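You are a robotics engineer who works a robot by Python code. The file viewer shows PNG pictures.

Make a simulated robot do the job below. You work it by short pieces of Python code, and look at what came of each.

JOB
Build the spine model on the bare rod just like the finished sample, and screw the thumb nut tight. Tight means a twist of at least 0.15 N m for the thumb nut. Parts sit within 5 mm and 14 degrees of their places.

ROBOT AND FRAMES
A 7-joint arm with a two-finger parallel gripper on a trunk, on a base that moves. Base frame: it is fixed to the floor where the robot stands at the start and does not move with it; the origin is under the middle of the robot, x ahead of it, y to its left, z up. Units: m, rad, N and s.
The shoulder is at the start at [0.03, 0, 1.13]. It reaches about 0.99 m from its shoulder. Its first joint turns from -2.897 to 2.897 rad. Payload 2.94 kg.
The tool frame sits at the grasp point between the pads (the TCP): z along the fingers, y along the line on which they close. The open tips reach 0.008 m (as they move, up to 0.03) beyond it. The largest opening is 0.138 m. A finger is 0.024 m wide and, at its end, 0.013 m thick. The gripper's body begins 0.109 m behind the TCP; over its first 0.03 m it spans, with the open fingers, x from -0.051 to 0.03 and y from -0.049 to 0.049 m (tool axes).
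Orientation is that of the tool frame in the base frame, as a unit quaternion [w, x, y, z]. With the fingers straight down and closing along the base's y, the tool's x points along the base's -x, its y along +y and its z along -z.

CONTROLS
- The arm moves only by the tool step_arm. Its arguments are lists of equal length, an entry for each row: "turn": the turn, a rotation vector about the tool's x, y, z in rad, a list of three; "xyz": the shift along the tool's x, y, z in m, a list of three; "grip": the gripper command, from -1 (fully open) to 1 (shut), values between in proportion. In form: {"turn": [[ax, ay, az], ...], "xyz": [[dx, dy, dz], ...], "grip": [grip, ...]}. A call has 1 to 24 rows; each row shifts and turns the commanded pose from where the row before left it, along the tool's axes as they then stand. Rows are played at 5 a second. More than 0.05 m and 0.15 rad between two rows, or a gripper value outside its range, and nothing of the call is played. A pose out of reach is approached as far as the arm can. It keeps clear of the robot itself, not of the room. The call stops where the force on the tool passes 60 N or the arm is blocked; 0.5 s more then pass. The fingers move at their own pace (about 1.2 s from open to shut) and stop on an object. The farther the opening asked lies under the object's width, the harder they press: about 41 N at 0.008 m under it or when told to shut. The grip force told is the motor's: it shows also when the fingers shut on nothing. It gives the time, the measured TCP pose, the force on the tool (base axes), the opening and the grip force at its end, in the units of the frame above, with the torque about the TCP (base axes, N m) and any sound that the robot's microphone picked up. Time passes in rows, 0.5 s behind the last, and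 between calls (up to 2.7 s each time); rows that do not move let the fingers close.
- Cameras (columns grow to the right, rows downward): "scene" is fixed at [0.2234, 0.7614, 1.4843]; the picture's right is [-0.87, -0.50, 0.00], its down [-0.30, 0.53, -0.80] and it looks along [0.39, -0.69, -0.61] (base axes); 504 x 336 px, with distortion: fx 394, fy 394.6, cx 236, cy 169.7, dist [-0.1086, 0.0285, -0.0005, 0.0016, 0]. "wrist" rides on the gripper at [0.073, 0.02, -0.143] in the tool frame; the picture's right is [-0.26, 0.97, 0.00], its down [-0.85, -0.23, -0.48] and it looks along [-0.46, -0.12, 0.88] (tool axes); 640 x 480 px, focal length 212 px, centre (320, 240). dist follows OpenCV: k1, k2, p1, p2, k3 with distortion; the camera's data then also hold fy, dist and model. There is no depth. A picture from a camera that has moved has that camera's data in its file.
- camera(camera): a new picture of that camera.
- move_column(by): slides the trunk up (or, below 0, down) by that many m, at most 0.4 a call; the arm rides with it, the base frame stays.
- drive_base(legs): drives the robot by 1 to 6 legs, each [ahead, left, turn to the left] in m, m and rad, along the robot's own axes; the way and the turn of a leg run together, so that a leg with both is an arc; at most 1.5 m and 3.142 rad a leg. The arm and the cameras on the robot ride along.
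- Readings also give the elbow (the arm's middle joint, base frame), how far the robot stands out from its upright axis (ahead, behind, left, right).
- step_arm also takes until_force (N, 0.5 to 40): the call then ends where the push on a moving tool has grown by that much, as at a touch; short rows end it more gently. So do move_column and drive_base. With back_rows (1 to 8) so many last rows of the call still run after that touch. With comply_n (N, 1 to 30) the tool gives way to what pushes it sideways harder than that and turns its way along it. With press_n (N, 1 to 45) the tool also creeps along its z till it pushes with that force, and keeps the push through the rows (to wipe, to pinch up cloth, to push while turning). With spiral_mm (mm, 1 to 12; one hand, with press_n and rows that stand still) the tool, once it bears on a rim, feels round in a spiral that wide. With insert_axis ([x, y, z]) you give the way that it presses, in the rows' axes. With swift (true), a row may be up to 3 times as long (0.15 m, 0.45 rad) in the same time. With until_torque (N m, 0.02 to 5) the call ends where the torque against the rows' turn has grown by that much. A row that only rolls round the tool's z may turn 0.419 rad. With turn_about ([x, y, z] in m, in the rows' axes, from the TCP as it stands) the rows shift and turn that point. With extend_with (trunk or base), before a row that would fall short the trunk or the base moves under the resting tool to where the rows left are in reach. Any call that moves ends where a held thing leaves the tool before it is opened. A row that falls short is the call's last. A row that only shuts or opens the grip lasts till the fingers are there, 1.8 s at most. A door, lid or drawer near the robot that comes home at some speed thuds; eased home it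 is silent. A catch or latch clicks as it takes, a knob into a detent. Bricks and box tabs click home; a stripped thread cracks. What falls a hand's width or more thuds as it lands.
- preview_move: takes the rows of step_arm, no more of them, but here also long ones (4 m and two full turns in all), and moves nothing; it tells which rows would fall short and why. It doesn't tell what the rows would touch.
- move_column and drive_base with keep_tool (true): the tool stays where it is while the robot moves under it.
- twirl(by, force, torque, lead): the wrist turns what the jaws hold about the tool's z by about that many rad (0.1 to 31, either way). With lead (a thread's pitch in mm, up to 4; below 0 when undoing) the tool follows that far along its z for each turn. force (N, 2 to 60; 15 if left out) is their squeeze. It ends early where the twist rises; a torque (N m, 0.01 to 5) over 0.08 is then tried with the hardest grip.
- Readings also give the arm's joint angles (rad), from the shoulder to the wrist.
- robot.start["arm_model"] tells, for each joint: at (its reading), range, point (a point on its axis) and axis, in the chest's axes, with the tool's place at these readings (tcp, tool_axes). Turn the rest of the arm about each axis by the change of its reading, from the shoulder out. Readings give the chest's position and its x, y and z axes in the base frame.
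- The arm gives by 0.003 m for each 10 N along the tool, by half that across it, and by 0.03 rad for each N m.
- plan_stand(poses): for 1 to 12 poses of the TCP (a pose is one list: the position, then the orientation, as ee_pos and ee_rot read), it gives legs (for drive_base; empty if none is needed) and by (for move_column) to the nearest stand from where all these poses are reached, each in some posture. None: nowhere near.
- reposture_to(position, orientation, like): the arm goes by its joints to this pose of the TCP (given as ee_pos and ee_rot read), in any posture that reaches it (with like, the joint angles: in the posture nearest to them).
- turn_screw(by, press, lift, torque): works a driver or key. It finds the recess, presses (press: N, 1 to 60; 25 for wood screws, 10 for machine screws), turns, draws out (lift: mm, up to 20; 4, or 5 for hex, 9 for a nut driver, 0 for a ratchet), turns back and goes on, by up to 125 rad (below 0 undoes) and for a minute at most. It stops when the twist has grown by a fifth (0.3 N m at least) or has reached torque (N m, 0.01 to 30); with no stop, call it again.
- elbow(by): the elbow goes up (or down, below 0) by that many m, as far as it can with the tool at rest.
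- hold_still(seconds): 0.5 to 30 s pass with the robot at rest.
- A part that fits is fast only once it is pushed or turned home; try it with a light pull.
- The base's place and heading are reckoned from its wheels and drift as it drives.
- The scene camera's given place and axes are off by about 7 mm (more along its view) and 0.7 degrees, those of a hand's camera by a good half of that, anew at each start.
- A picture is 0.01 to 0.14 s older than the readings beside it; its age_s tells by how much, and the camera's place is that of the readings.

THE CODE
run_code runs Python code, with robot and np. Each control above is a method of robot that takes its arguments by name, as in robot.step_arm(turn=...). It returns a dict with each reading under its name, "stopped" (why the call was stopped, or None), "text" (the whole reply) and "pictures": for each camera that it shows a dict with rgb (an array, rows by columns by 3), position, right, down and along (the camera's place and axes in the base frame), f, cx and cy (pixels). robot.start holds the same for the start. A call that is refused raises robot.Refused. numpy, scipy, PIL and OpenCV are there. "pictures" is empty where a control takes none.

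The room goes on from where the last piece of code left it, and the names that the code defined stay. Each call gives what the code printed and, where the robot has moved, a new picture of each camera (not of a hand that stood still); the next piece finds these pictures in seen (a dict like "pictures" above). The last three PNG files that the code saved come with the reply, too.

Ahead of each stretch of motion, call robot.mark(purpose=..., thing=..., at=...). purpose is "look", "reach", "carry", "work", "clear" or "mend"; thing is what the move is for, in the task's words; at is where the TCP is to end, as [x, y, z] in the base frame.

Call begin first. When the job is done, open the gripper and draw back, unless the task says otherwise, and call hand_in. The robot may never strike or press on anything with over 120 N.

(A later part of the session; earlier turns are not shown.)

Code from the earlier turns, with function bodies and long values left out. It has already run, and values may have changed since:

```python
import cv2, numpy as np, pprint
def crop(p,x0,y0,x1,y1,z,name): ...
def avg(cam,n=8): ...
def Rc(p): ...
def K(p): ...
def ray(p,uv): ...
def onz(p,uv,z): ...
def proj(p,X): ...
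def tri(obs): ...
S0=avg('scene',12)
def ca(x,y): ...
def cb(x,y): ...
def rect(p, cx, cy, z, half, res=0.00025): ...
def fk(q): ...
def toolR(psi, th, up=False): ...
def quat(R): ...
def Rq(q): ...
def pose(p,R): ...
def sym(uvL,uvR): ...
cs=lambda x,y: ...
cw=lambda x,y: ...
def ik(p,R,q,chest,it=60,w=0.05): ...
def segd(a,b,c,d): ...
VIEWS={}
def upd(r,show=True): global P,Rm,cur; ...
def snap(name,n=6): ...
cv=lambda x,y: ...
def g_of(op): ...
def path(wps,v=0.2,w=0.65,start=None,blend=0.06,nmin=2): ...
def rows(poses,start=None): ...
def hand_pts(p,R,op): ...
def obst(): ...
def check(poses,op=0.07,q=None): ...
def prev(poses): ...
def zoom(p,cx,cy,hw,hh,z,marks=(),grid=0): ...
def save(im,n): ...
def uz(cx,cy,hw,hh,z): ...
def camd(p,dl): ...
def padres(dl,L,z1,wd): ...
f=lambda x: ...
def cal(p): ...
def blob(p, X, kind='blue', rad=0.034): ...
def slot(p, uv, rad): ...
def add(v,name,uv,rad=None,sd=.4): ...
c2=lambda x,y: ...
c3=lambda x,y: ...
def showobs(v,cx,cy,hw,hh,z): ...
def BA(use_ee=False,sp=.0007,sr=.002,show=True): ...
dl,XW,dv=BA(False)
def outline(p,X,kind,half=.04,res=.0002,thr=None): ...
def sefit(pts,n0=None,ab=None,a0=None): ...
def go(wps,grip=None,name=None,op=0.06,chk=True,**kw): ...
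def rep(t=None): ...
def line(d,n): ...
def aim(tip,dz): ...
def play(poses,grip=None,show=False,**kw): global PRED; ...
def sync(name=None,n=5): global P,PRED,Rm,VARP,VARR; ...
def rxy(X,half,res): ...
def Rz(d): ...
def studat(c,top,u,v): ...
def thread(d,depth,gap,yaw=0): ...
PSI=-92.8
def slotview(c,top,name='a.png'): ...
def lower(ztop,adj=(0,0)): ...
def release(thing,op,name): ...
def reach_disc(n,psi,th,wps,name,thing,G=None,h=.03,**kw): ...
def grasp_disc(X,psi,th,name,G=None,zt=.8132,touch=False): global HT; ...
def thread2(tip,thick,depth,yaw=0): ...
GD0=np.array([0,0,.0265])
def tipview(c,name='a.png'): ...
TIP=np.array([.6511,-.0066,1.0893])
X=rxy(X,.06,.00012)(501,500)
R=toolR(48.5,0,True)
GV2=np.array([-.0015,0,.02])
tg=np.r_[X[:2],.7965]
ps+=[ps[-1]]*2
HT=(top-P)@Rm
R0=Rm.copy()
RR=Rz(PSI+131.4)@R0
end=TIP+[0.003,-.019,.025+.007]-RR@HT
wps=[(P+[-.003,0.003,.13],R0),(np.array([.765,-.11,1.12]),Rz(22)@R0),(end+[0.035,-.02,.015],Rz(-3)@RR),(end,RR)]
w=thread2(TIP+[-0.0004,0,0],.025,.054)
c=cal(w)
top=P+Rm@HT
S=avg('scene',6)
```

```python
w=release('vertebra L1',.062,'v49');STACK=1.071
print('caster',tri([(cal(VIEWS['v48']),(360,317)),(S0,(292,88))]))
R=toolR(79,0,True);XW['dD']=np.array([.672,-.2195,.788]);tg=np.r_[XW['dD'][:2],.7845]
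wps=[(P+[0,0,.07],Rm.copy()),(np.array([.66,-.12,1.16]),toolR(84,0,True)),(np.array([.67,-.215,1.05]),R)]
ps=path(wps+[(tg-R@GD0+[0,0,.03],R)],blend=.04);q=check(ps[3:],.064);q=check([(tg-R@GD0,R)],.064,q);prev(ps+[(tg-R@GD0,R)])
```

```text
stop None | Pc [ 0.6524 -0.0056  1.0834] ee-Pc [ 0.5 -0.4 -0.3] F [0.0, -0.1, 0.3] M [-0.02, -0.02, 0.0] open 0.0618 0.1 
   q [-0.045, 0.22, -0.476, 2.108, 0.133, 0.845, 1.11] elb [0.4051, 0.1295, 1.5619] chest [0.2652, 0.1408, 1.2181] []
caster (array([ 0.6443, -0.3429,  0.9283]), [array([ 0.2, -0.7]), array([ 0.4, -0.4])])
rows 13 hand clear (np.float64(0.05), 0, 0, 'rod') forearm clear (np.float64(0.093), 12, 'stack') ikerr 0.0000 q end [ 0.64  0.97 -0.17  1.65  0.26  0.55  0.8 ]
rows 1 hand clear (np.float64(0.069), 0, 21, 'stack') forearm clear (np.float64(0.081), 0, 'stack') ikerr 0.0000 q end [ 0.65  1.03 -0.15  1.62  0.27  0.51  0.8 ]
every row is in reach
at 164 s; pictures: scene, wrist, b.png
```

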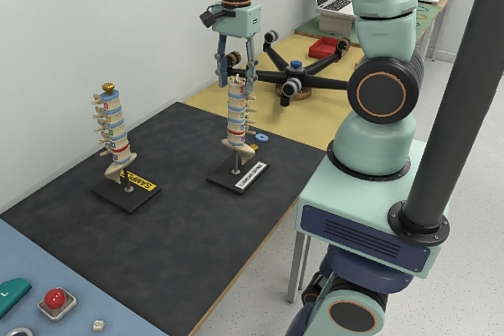

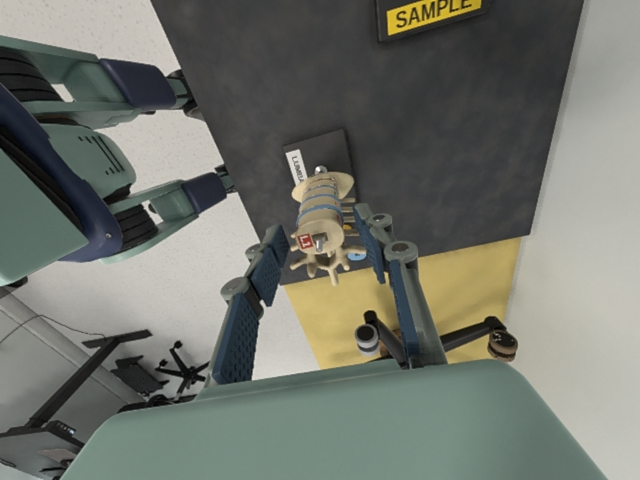

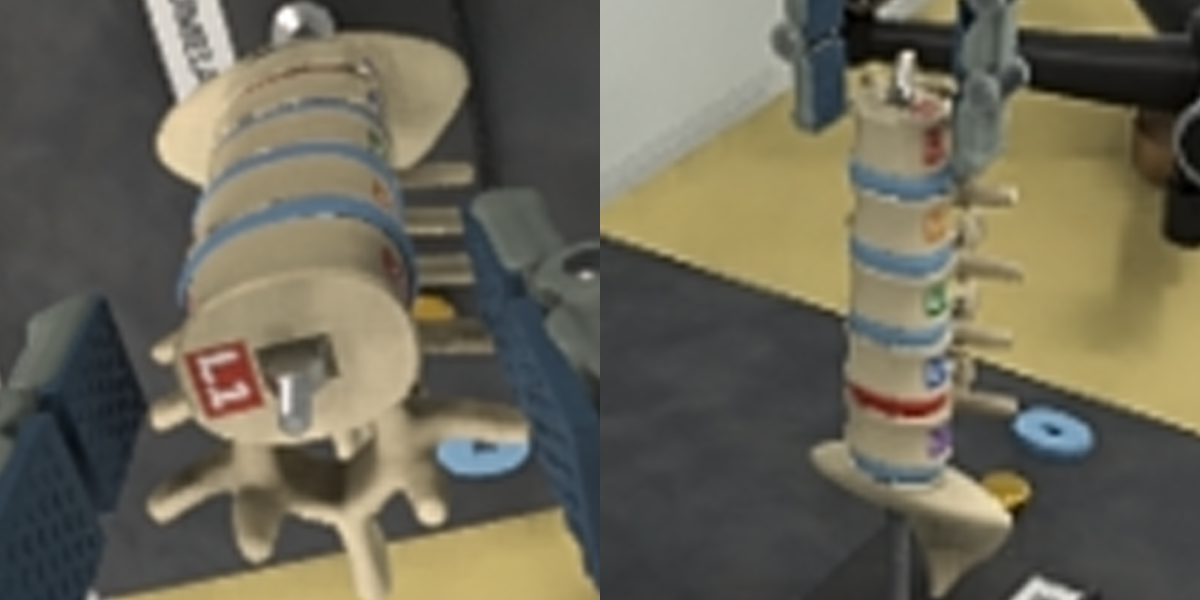

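```python
X,x=reach_disc('dD',79,0,wps,'v50','top blue disc',G=GD0,blend=.04)
c=cal(VIEWS['v50']);save(zoom(VIEWS['v50'],310,120,60,60,8),'b.png')
```

```text
rows 17 hand clear (np.float64(0.0), 0, 0, 'stack') forearm clear (np.float64(0.093), 16, 'stack') ikerr 0.0000 q end [ 0.67  0.97 -0.13  1.65  0.21  0.54  0.84]
stop None | Pc [ 0.6725 -0.2194  0.8387] ee-Pc [-0.6  0.3 -0.4] F [-0.2, 0.3, 0.2] M [-0.03, -0.03, 0.0] open 0.0618 0.1 
   q [0.511, 1.002, -0.34, 1.648, 0.531, 0.586, 0.602] elb [0.5723, -0.0262, 1.3867] chest [0.2651, 0.1409, 1.2181] []
   err mm [ 0.5  0.1 -1.3] deg [-0.03 -0.04  0.13]
[ 0.6746 -0.2202  0.788 ] [ 0.6751 -0.2204  2.9477  0.0209  0.0159  2.3692] 168.89292844709678 0.09371476706402469
at 168 s; pictures: scene, wrist, a.png, b.png
```

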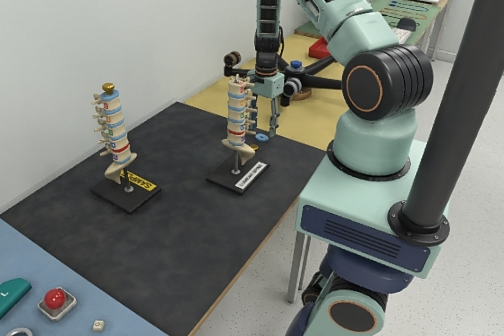

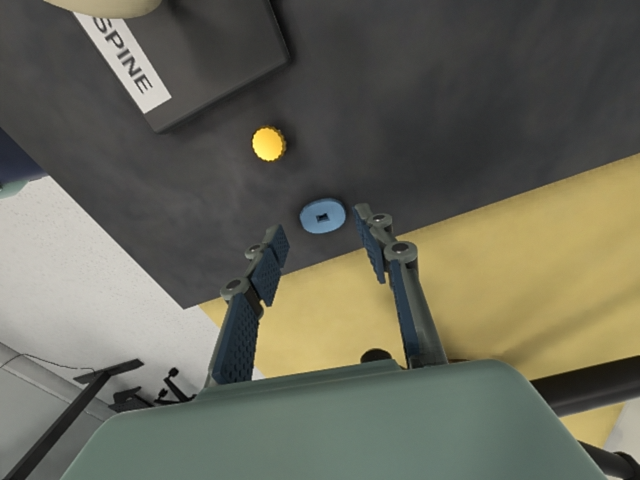

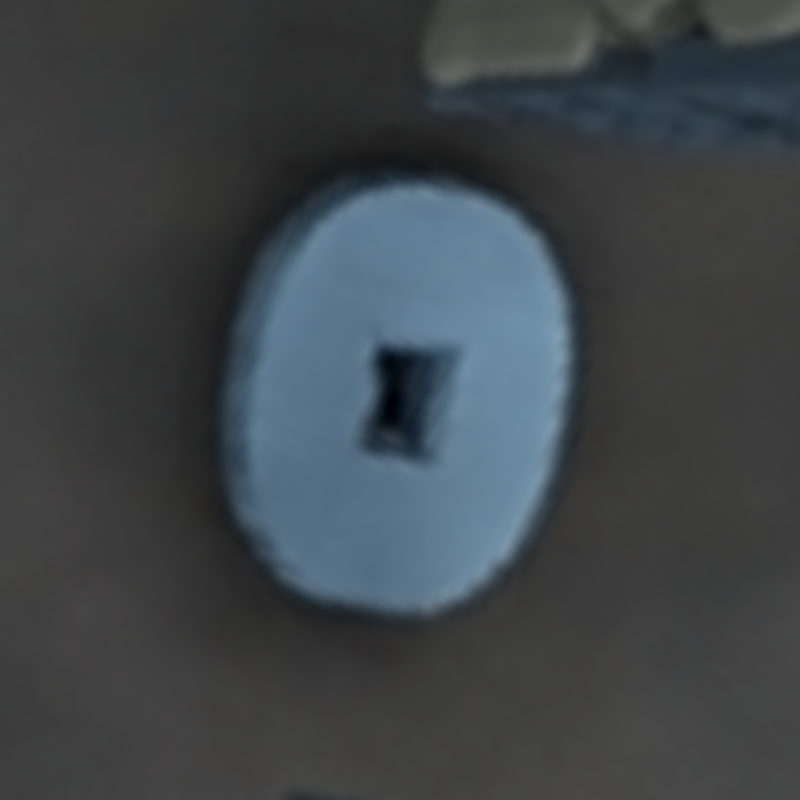

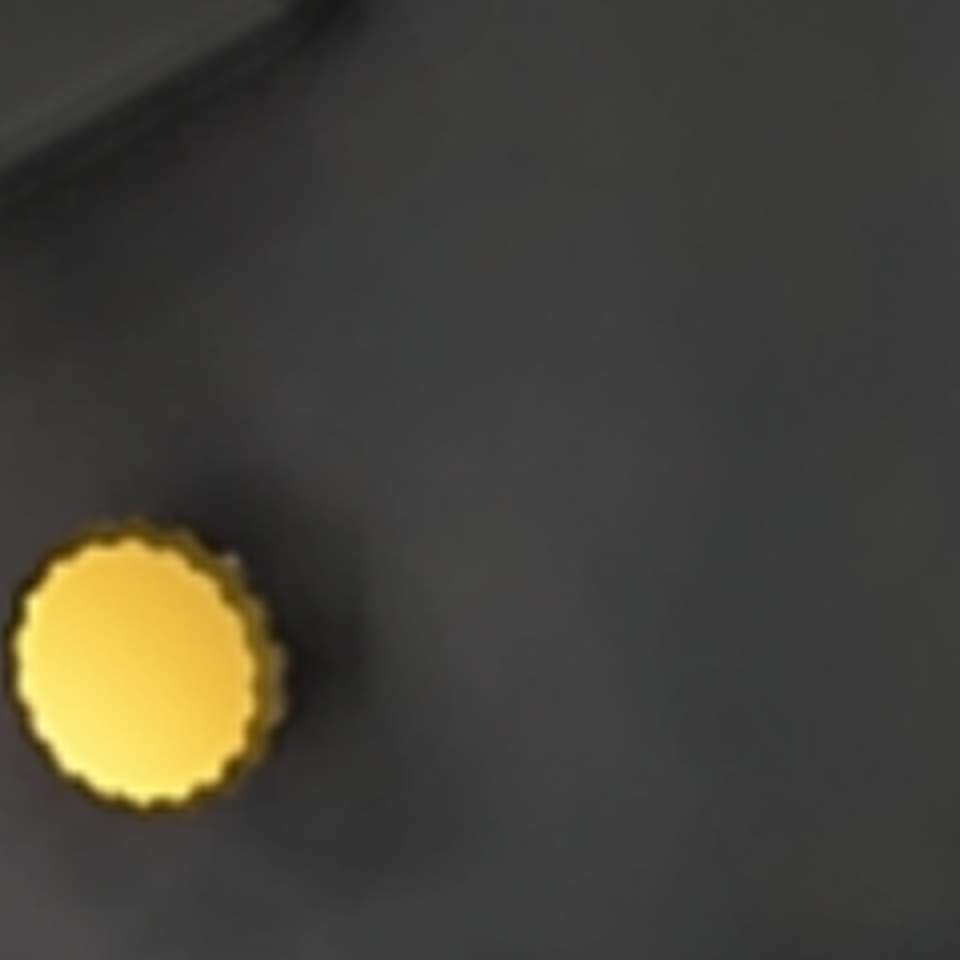

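```python
w,c,top=grasp_disc([.6748,-.2211],79,0,'v51',G=GD0,zt=.8120)
```

```text
stop None | Pc [ 0.6747 -0.2207  0.8121] ee-Pc [0.2 0.6 0.5] F [-0.1, 0.2, -0.6] M [-0.02, -0.01, -0.01] open 0.0448 24.0 
   q [0.525, 1.061, -0.319, 1.614, 0.545, 0.557, 0.597] elb [0.5754, -0.0327, 1.3656] chest [0.2652, 0.1408, 1.2181] []
[ 0.674  -0.2209  0.7885]
at 170 s; pictures: scene, wrist, a.png
```

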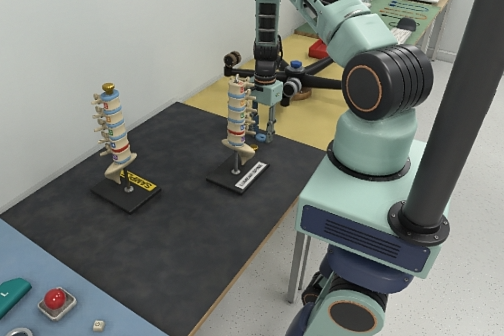

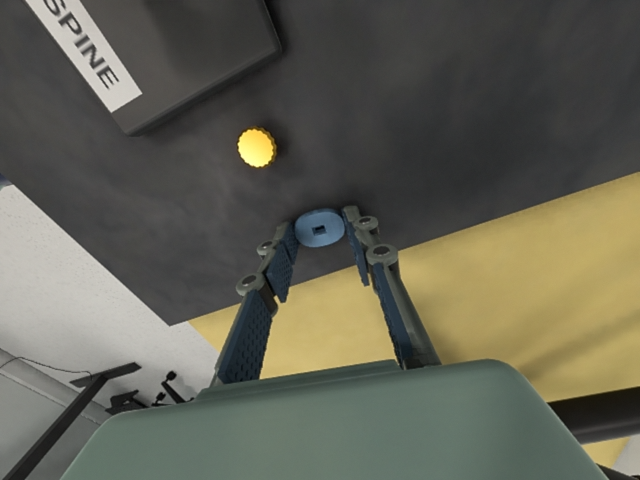

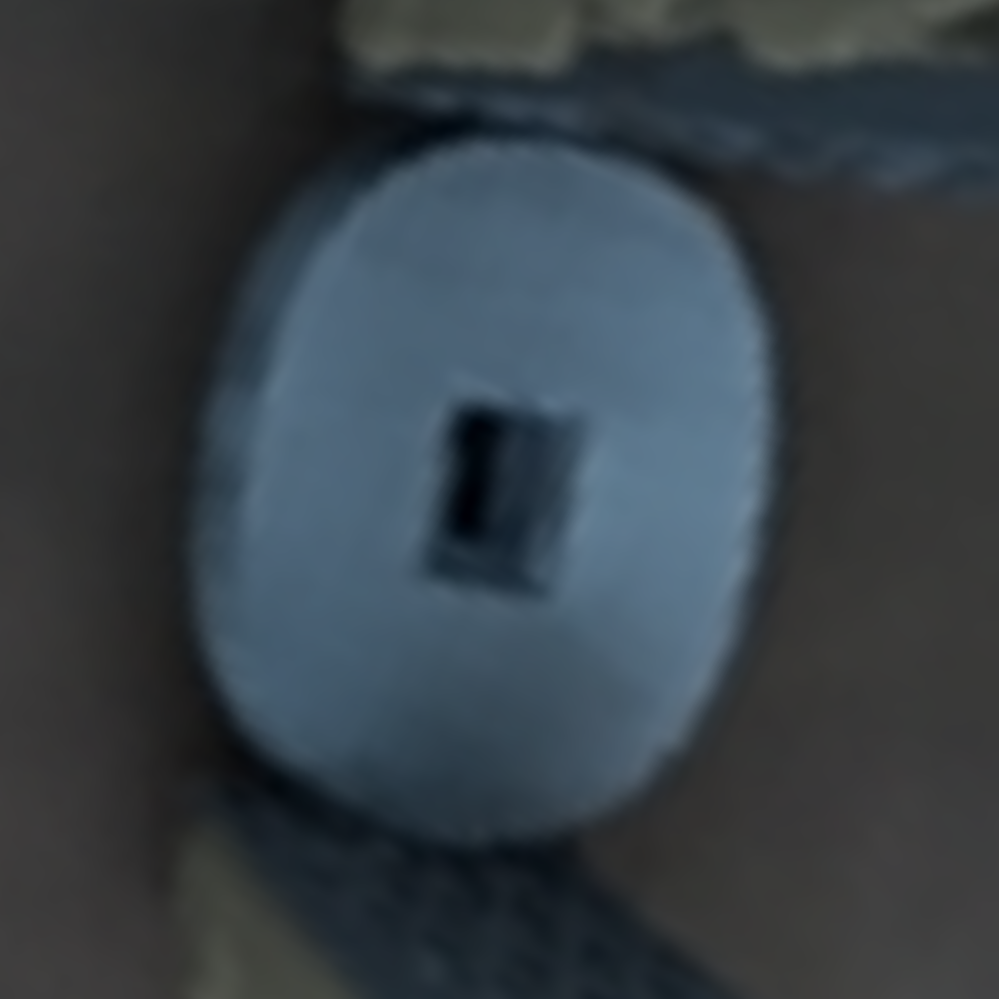

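```python
top=rxy(top,.03,.00006)(505,493);HT=(top-P)@Rm;print(HT)
R0=Rm.copy();RR=Rz(PSI+90+11.2)@R0
robot.mark(purpose='carry',thing='top blue disc',at=[0.651,-0.006,1.103])
end=TIP+[0.001,-.019,.0085+.007]-RR@HT
wps=[(P+[0,0.005,.14],R0),(np.array([.664,-.17,1.12]),Rz(5)@R0),(end+[0.004,-.05,.018],RR),(end,RR)]
w=go(wps,None,'v52',op=.045,blend=.05);c=cal(w);top=P+Rm@HT;print(top)
tipview(c)
```

```text
[-0.0006 -0.0003  0.0236]
rows 15 hand clear (np.float64(0.019), 14, 0, 'rod') forearm clear (np.float64(0.08), 0, 'stack') ikerr 0.0000 q end [ 0.29  0.14 -0.15  2.03  0.03  0.97  1.16]
stop None | Pc [ 0.6511 -0.0245  1.1282] ee-Pc [0.2 0.7 1.2] F [0.0, 0.2, 0.9] M [0.01, 0.01, 0.01] open 0.0448 24.2 
   q [-0.023, 0.164, -0.496, 2.028, 0.093, 0.979, 1.093] elb [0.3829, 0.1261, 1.569] chest [0.2653, 0.1408, 1.2181] []
   err mm [-1.3  0.5 -0.2] deg [ 0.07  0.24 -0.06]
[ 0.6507 -0.025   1.1046]
at 173 s; pictures: scene, wrist, a.png
```

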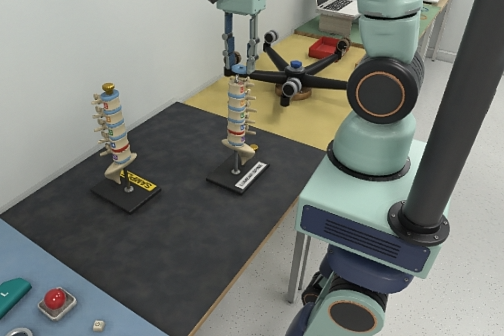

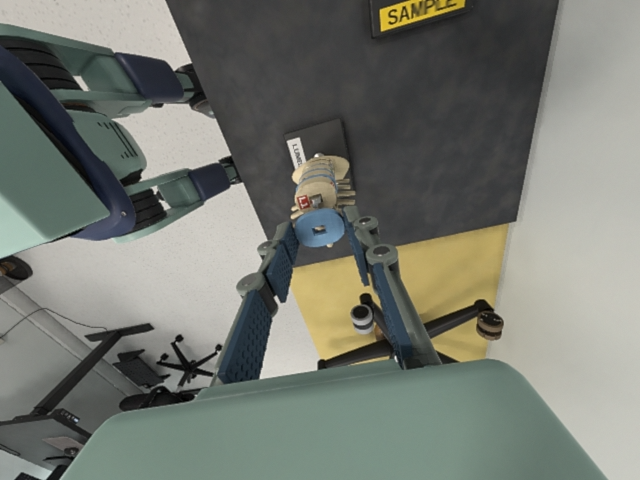

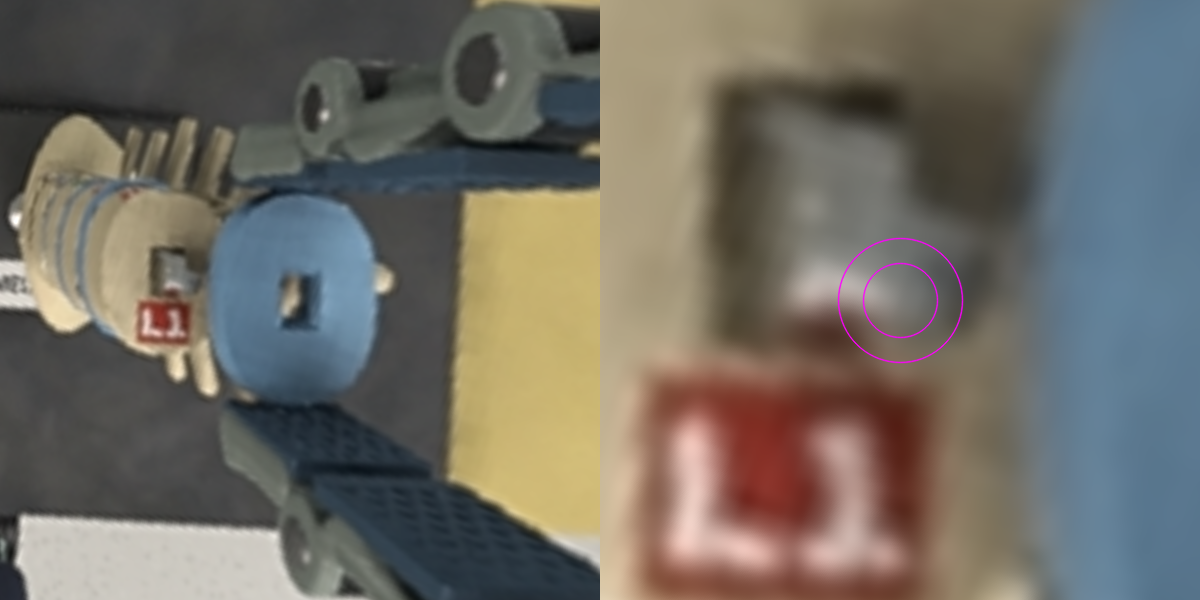

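```python
w=thread2(TIP+[0.0006,-.0005,0],.0085,.026);c=cal(w);top=P+Rm@HT;print(top);slotview(c,top)
S=avg('scene',6);save(zoom(S,236,105,50,50,8),'b.png')
```

```text
stop stopped in row 10: the force on the tool changed by as much as was asked; the commanded pose now lies on the row's line, as far along as the tool got | Pc [ 0.652  -0.0064  1.1053] ee-Pc [ 0.2 -0.3 -0. ] F [-2.4, -0.6, 0.8] M [0.01, 0.05, -0.02] open 0.0448 23.9 
   q [-0.044, 0.187, -0.475, 2.075, 0.106, 0.909, 1.124] elb [0.3926, 0.1297, 1.5672] chest [0.2648, 0.1407, 1.2181] []
   err mm [-0.1  0.1  4.9] deg [ 0.05  0.11 -0.06]
[ 0.6515 -0.007   1.0817]
centred stud would show at 389 332
at 176 s; pictures: scene, wrist, a.png, b.png
```

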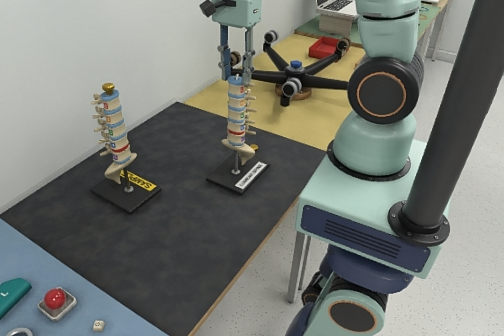

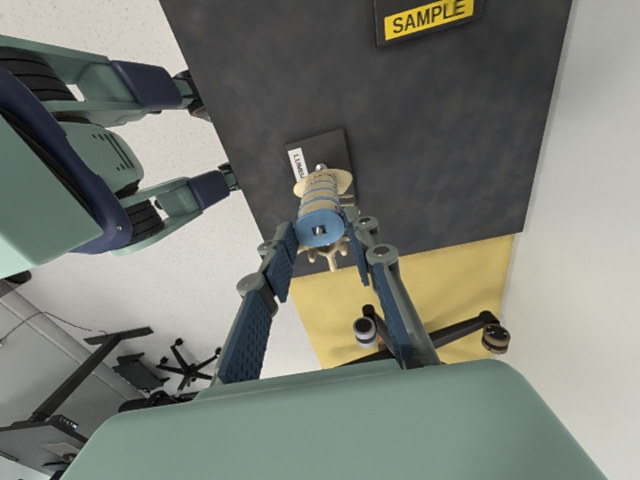

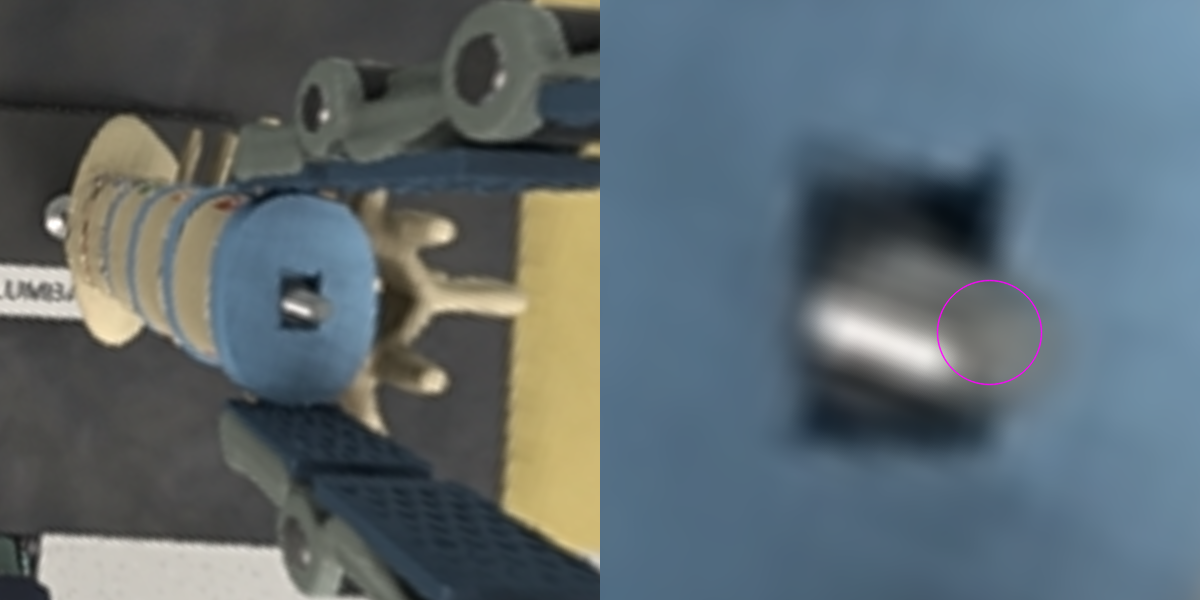

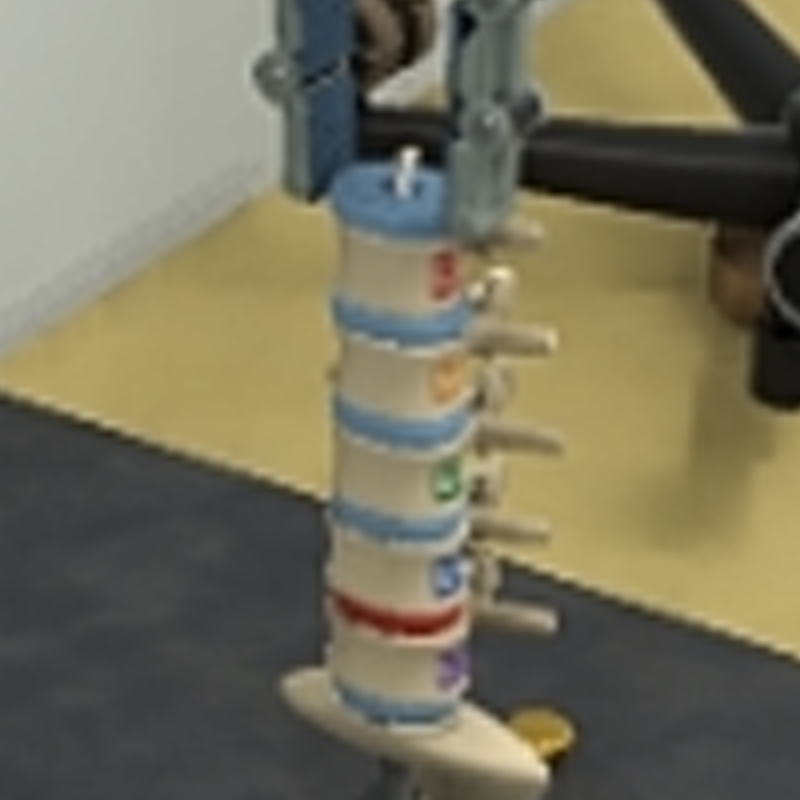

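```python
w=release('top blue disc',.064,'v53');STACK=1.08
def nutfit(v,z):
    c=cal(VIEWS[v]);X=np.array([.6645,-.1425,z]);half=.03;res=.0001
    im=rect(c,*X,half,res);return im
t=[nutfit(v,.799) for v in('v50','v51','v31','v43','v6','v33')]
for a in t: cv2.circle(a,(300,300),120,(255,0,255),1,cv2.LINE_AA)
save(cv2.resize(np.vstack([np.hstack(t[:3]),np.hstack(t[3:])]),None,fx=.75,fy=.75,interpolation=cv2.INTER_AREA),'a.png')
save(np.hstack([zoom(VIEWS['v6'],88,248,30,25,10),zoom(VIEWS['v43'],98,270,30,25,10)]),'c.png')
```

```text
stop None | Pc [ 0.6528 -0.0068  1.105 ] ee-Pc [ 1.1 -0.   0.3] F [0.3, 0.0, 0.5] M [-0.01, 0.0, 0.0] open 0.0638 0.0 
   q [-0.038, 0.187, -0.475, 2.077, 0.115, 0.904, 1.114] elb [0.394, 0.1291, 1.5669] chest [0.2652, 0.1408, 1.2181] []
at 177 s; pictures: scene, wrist, b.png, a.png, c.png
```

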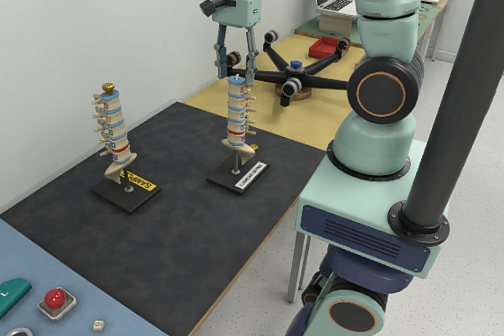

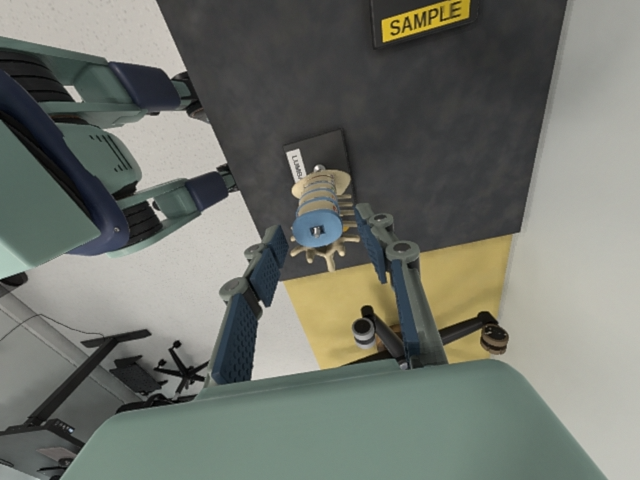

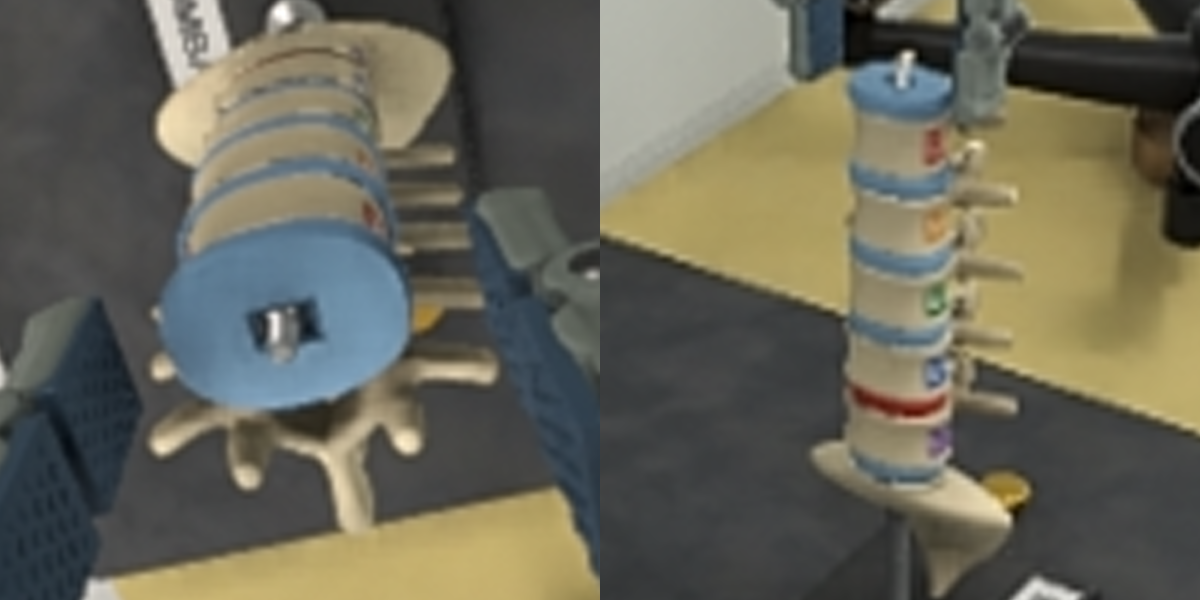

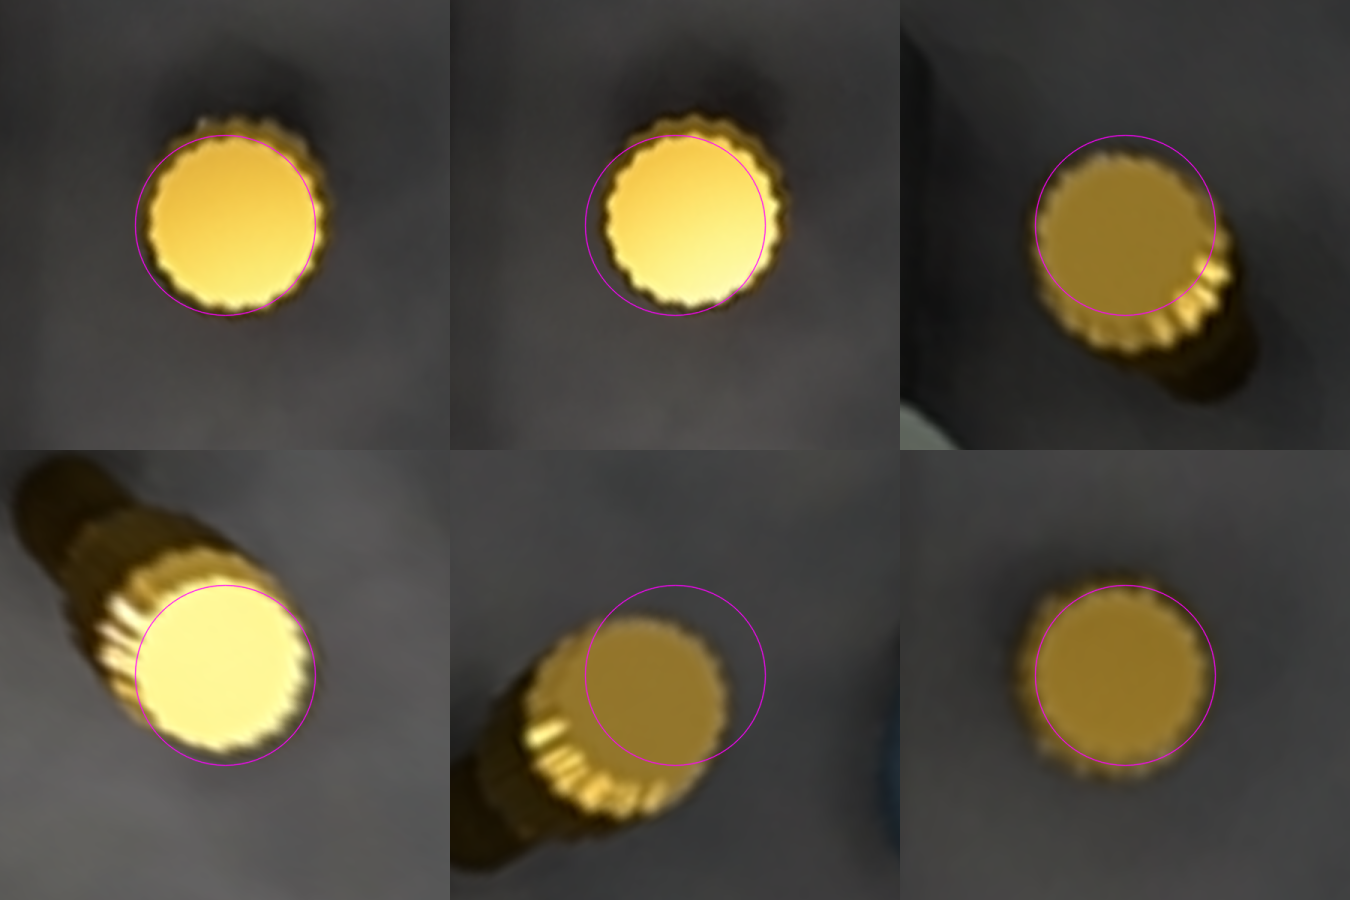

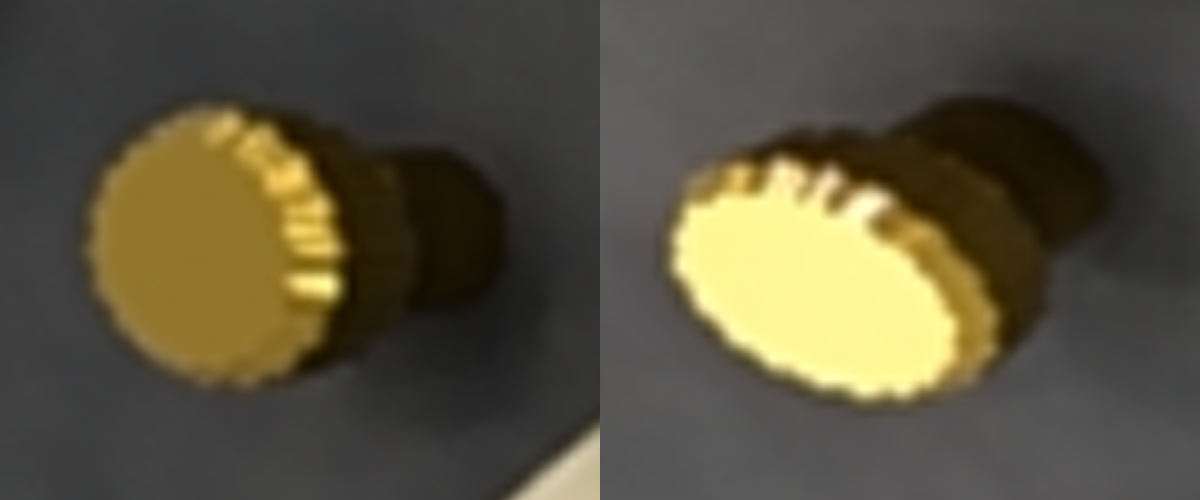

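```python
NUT=np.array([.6648,-.1435,.7995]);GN=np.array([0,0,.017])
for psi in(87,150,180,-150,-120,-93):
    R=toolR(psi,0,True);print(psi,end=' ');check([(NUT+[0,0,z]-R@GN,R) for z in(.2,.15,.1,.05,0,0,0)],.045)
R=toolR(175,0,True)
wps=[(P+[0,0,.05],Rm.copy()),(np.array([.657,-.10,1.165]),toolR(120,0,True)),(np.array([.664,-.165,1.08]),toolR(160,0,True)),(np.array([.665,-.155,.95]),R),(NUT+[0,0,.035]-R@GN,R)]
ps=path(wps,blend=.04);check(ps[3:],.05);prev(ps)
```

```text
87 rows 7 hand clear (np.float64(-0.001), 3, 21, 'stack') forearm clear (np.float64(0.012), 4, 'stack') ikerr 0.0000 q end [ 0.49  0.95 -0.2   1.84  0.44  0.39  0.61]
150 rows 7 hand clear (np.float64(0.013), 6, 21, 'stack') forearm clear (np.float64(0.014), 4, 'stack') ikerr 0.0000 q end [ 0.56  0.94 -0.12  1.84  0.26  0.37 -0.35]
180 rows 7 hand clear (np.float64(0.009), 3, 8, 'stack') forearm clear (np.float64(0.015), 6, 'stack') ikerr 0.0000 q end [ 0.59  0.94 -0.08  1.84  0.18  0.37 -0.8 ]
-150 rows 7 hand clear (np.float64(0.014), 3, 8, 'stack') forearm clear (np.float64(0.015), 6, 'stack') ikerr 0.0002 q end [ 0.62  0.94 -0.04  1.84  0.1   0.36 -1.26]
-120 rows 7 hand clear (np.float64(0.011), 2, 17, 'stack') forearm clear (np.float64(0.015), 6, 'stack') ikerr 0.0272 q end [ 0.65  0.94 -0.    1.84  0.01  0.36 -1.71]
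-93 rows 7 hand clear (np.float64(0.016), 6, 13, 'stack') forearm clear (np.float64(0.015), 6, 'stack') ikerr 0.0463 q end [ 0.68  0.94  0.03  1.84 -0.08  0.36 -2.11]
rows 17 hand clear (np.float64(0.009), 16, 8, 'stack') forearm clear (np.float64(0.026), 16, 'stack') ikerr 0.0000 q end [ 0.63  0.85 -0.03  1.87  0.05  0.42 -0.61]
every row is in reach
at 177 s; pictures: scene, wrist
```

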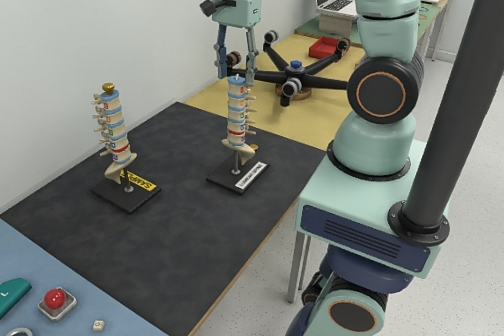

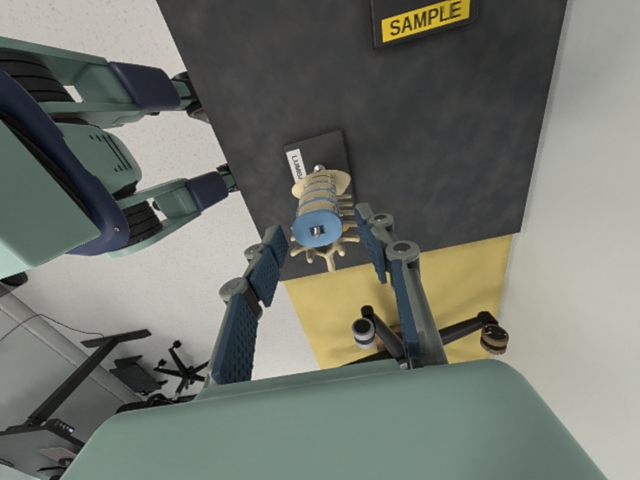

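```python
robot.mark(purpose='reach',thing='thumb nut',at=[0.665,-0.1435,0.8165])
R=toolR(-150,0,True)
wps=[(P+[0,0,.05],Rm.copy()),(np.array([.657,-.10,1.165]),toolR(125,0,True)),(np.array([.666,-.175,1.08]),toolR(170,0,True)),(np.array([.667,-.168,.93]),toolR(-155,0,True)),(NUT+[0,-.003,.032]-R@GN,R)]
ps=path(wps,blend=.04);check(ps[3:],.046);prev(ps)
w=go(wps,[g_of(.064)]*3+[g_of(.046)]*(len(ps)-3),'v54',chk=False,blend=.04);c=cal(w)
im=rect(c,*NUT,.03,.0001).copy();cv2.circle(im,(300,300),115,(255,0,255),1,cv2.LINE_AA);save(im,'a.png')
S=avg('scene',6);save(zoom(S,255,95,70,70,6),'b.png')
```

```text
rows 19 hand clear (np.float64(0.016), 18, 8, 'stack') forearm clear (np.float64(0.027), 18, 'stack') ikerr 0.0000 q end [ 0.69  0.86  0.04  1.86 -0.07  0.42 -1.13]
every row is in reach
stop None | Pc [ 0.6666 -0.1468  0.848 ] ee-Pc [ 1.2 -0.3 -0.1] F [0.8, -0.3, -0.4] M [-0.01, -0.04, 0.02] open 0.0457 0.1 
   q [0.604, 0.866, -0.066, 1.861, 0.12, 0.414, -1.283] elb [0.5414, -0.0309, 1.4273] chest [0.2652, 0.1408, 1.2181] []
   err mm [ 1.8 -0.3 -0.5] deg [-0.21 -0.22  0.09]
at 182 s; pictures: scene, wrist, a.png, b.png
```

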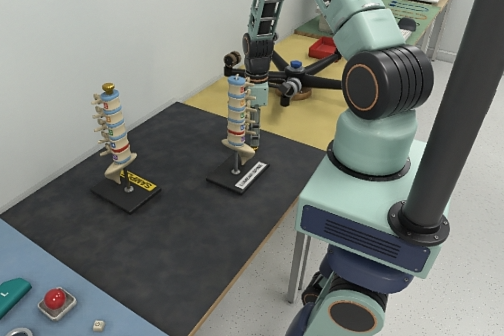

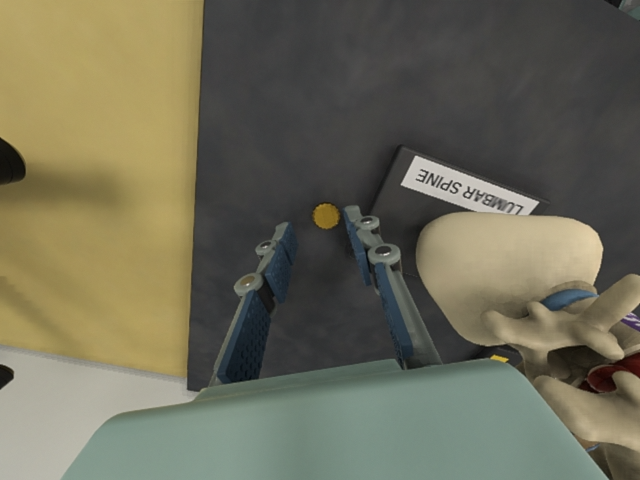

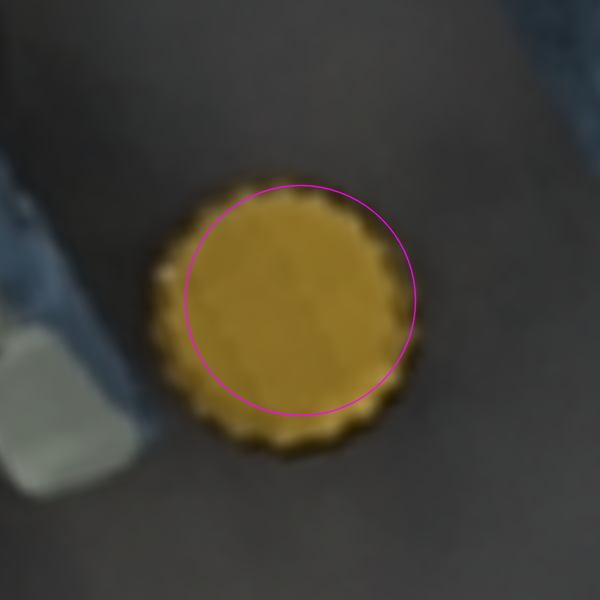

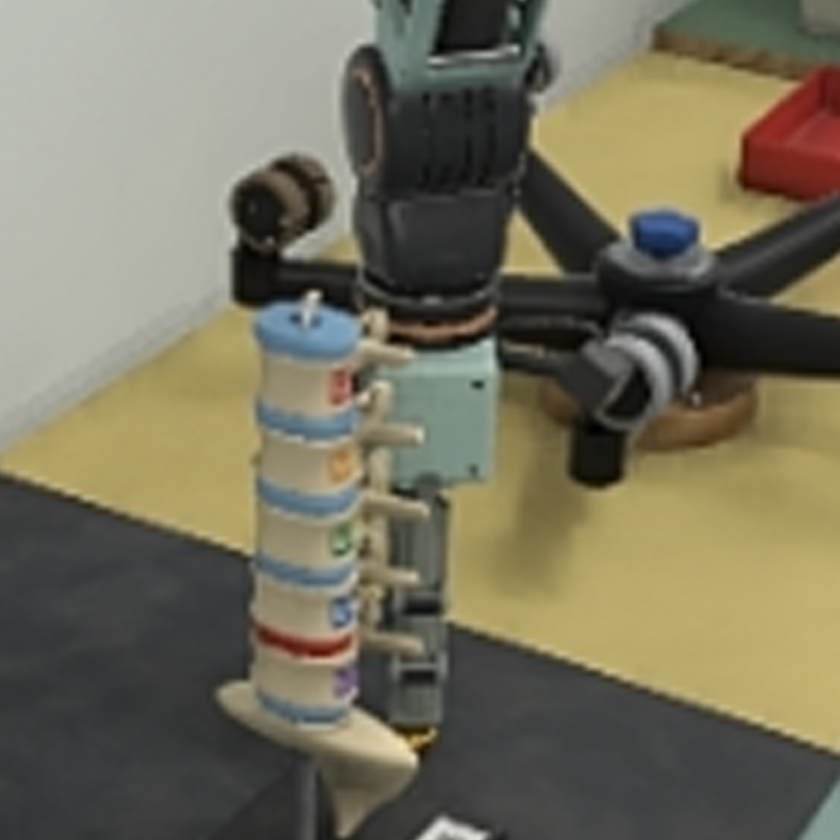

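```python
NUT=NUT+[-.0004,.0012,0]
w=go([(NUT-R@GN,R)],g_of(.042),'v55',chk=False,v=.07);c=cal(w)
def nutview(c,name='a.png',dz=0):
    ax=P+Rm@GN;im=rect(c,ax[0],ax[1],ax[2]+dz,.02,.00005).copy();cv2.circle(im,(400,400),230,(255,0,255),1,cv2.LINE_AA)
    e=onz(c,proj(c,ax+[0,0,dz-.003]),ax[2]+dz);cv2.circle(im,(int((ax[1]+.02-e[1])/.00005),int((ax[0]+.02-e[0])/.00005)),258,(0,255,255),1,cv2.LINE_AA);save(im,name);print(ax)
nutview(c)
```

```text
stop None | Pc [ 0.6639 -0.1425  0.8164] ee-Pc [-0.7 -0.3 -0. ] F [-0.1, -0.9, -0.8] M [-0.01, 0.02, -0.04] open 0.0416 0.0 
   q [0.613, 0.941, -0.052, 1.843, 0.122, 0.365, -1.283] elb [0.5477, -0.0396, 1.4062] chest [0.2652, 0.1408, 1.2181] []
   err mm [-0.5 -0.2 -0.1] deg [0.15 0.1  0.02]
[ 0.6638 -0.1425  0.7994]
at 183 s; pictures: scene, wrist, a.png
```

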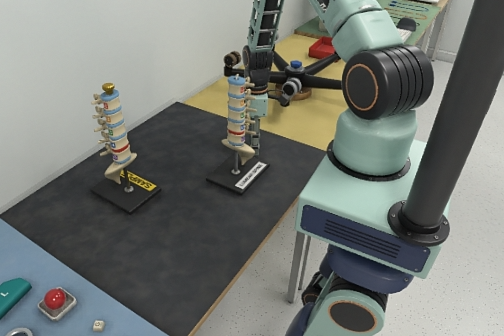

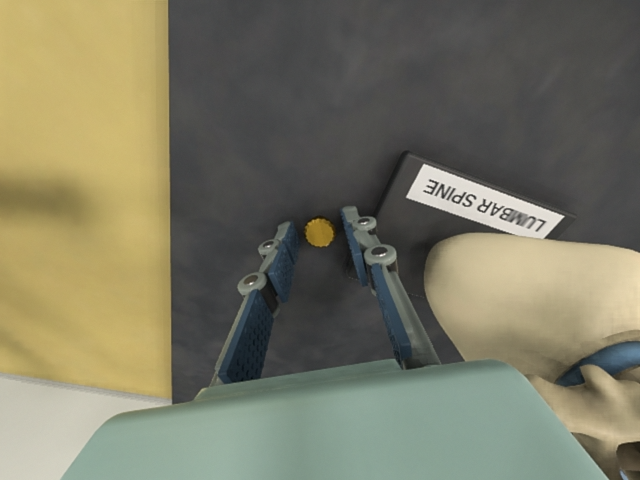

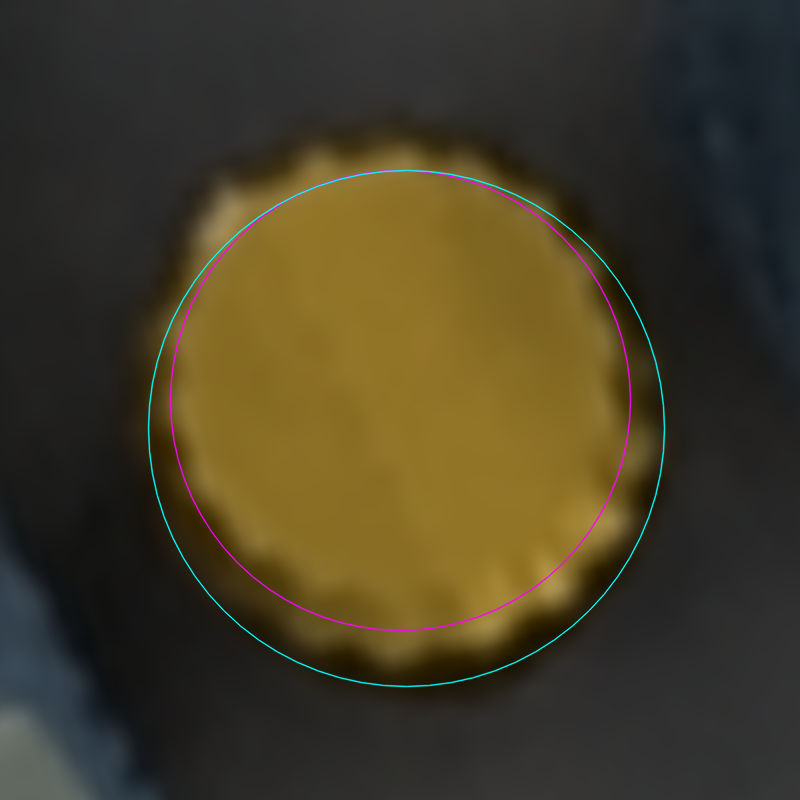

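```python
a=(P+[.001,.0004,0],Rm.copy())
r=play([a,a,a],[g_of(.036),g_of(.0195),g_of(.0195)]);w=sync('v56');rep(a);c=cal(w);nutview(c)
```

```text
stop None | Pc [ 0.665  -0.1421  0.8166] ee-Pc [-0.4 -0.   0.9] F [0.5, -0.3, -0.7] M [0.0, -0.02, -0.01] open 0.0264 24.0 
   q [0.609, 0.937, -0.052, 1.843, 0.122, 0.367, -1.281] elb [0.5461, -0.0392, 1.4022] chest [0.2652, 0.1408, 1.2181] []
   err mm [0.1 0.  0.2] deg [ 0.01 -0.01  0.02]
[ 0.665  -0.1421  0.7996]
at 184 s; pictures: scene, wrist, a.png
```

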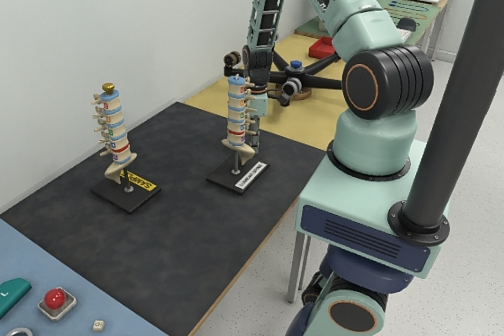

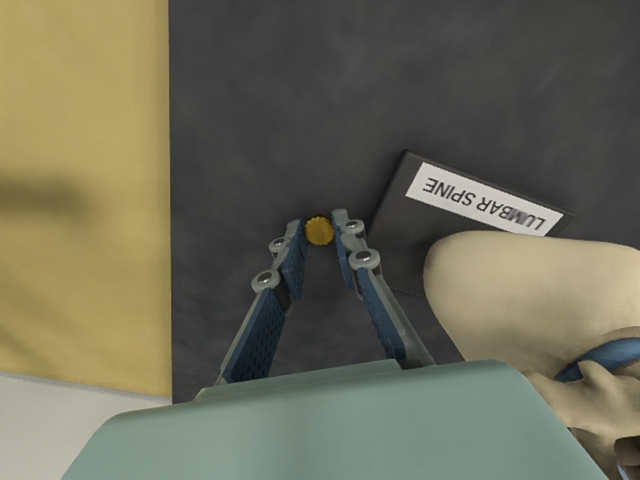

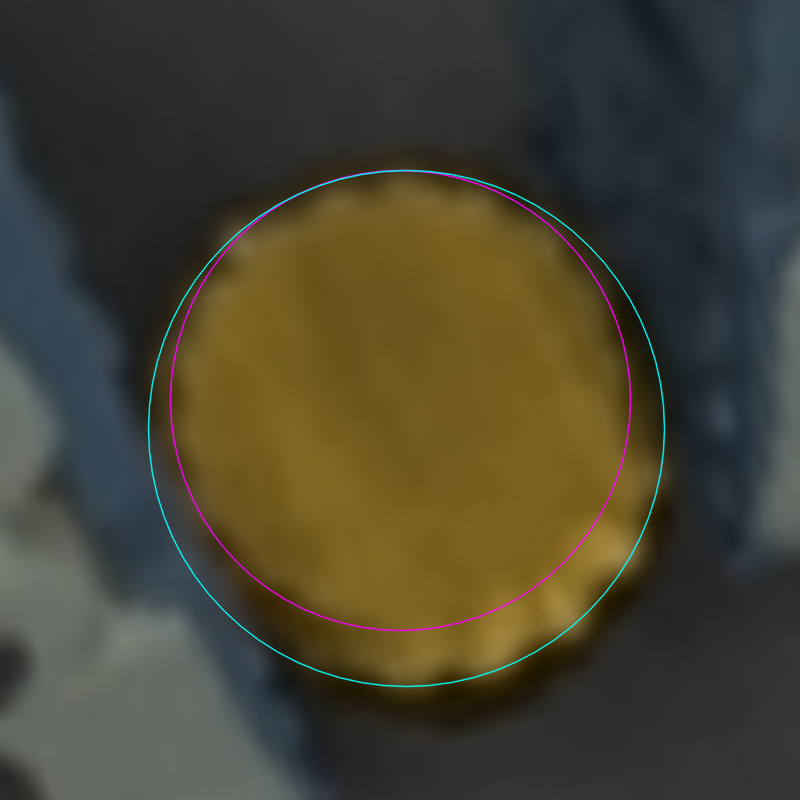

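```python
robot.mark(purpose='carry',thing='thumb nut',at=[0.651,-0.0068,1.123])
HT=np.array([0.0003,0,.017]);R0=Rm.copy();RR=toolR(-105,0,True)
TIP=np.array([.6511,-.0068,1.0895])
end=TIP+[0,0,.020+.007]-RR@HT
wps=[(P+[0.002,-.022,.08],R0),(np.array([.664,-.165,1.06]),toolR(-130,0,True)),(np.array([.657,-.10,1.165]),toolR(-112,0,True)),(end+[0,-.015,.012],RR),(end,RR)]
w=go(wps,None,'v57',op=.027,blend=.04);c=cal(w);top=P+Rm@HT;print(top)
im=rect(c,TIP[0],TIP[1],1.0805,.035,.0001).copy();cv2.ellipse(im,(350,350),(160,220),2.8,0,360,(255,0,255),1,cv2.LINE_AA);save(im,'a.png')
S=avg('scene',8);save(zoom(S,236,72,30,25,16),'b.png')
```

```text
rows 15 hand clear (np.float64(0.005), 14, 5, 'stack') forearm clear (np.float64(0.017), 0, 'stack') ikerr 0.0000 q end [ 0.51  0.12  0.12  2.05 -0.02  0.98 -1.68]
stop None | Pc [ 0.6513 -0.0048  1.1334] ee-Pc [ 0.9  0.4 -0.1] F [0.0, -0.3, -1.1] M [0.02, 0.02, 0.01] open 0.0264 24.5 
   q [0.504, 0.119, 0.124, 2.047, -0.016, 0.979, -1.684] elb [0.3672, 0.1079, 1.5739] chest [0.2653, 0.1408, 1.2187] []
   err mm [ 0.2  1.7 -0.1] deg [0.08 0.29 0.01]
[ 0.6512 -0.0051  1.1164]
at 188 s; pictures: scene, wrist, a.png, b.png
```

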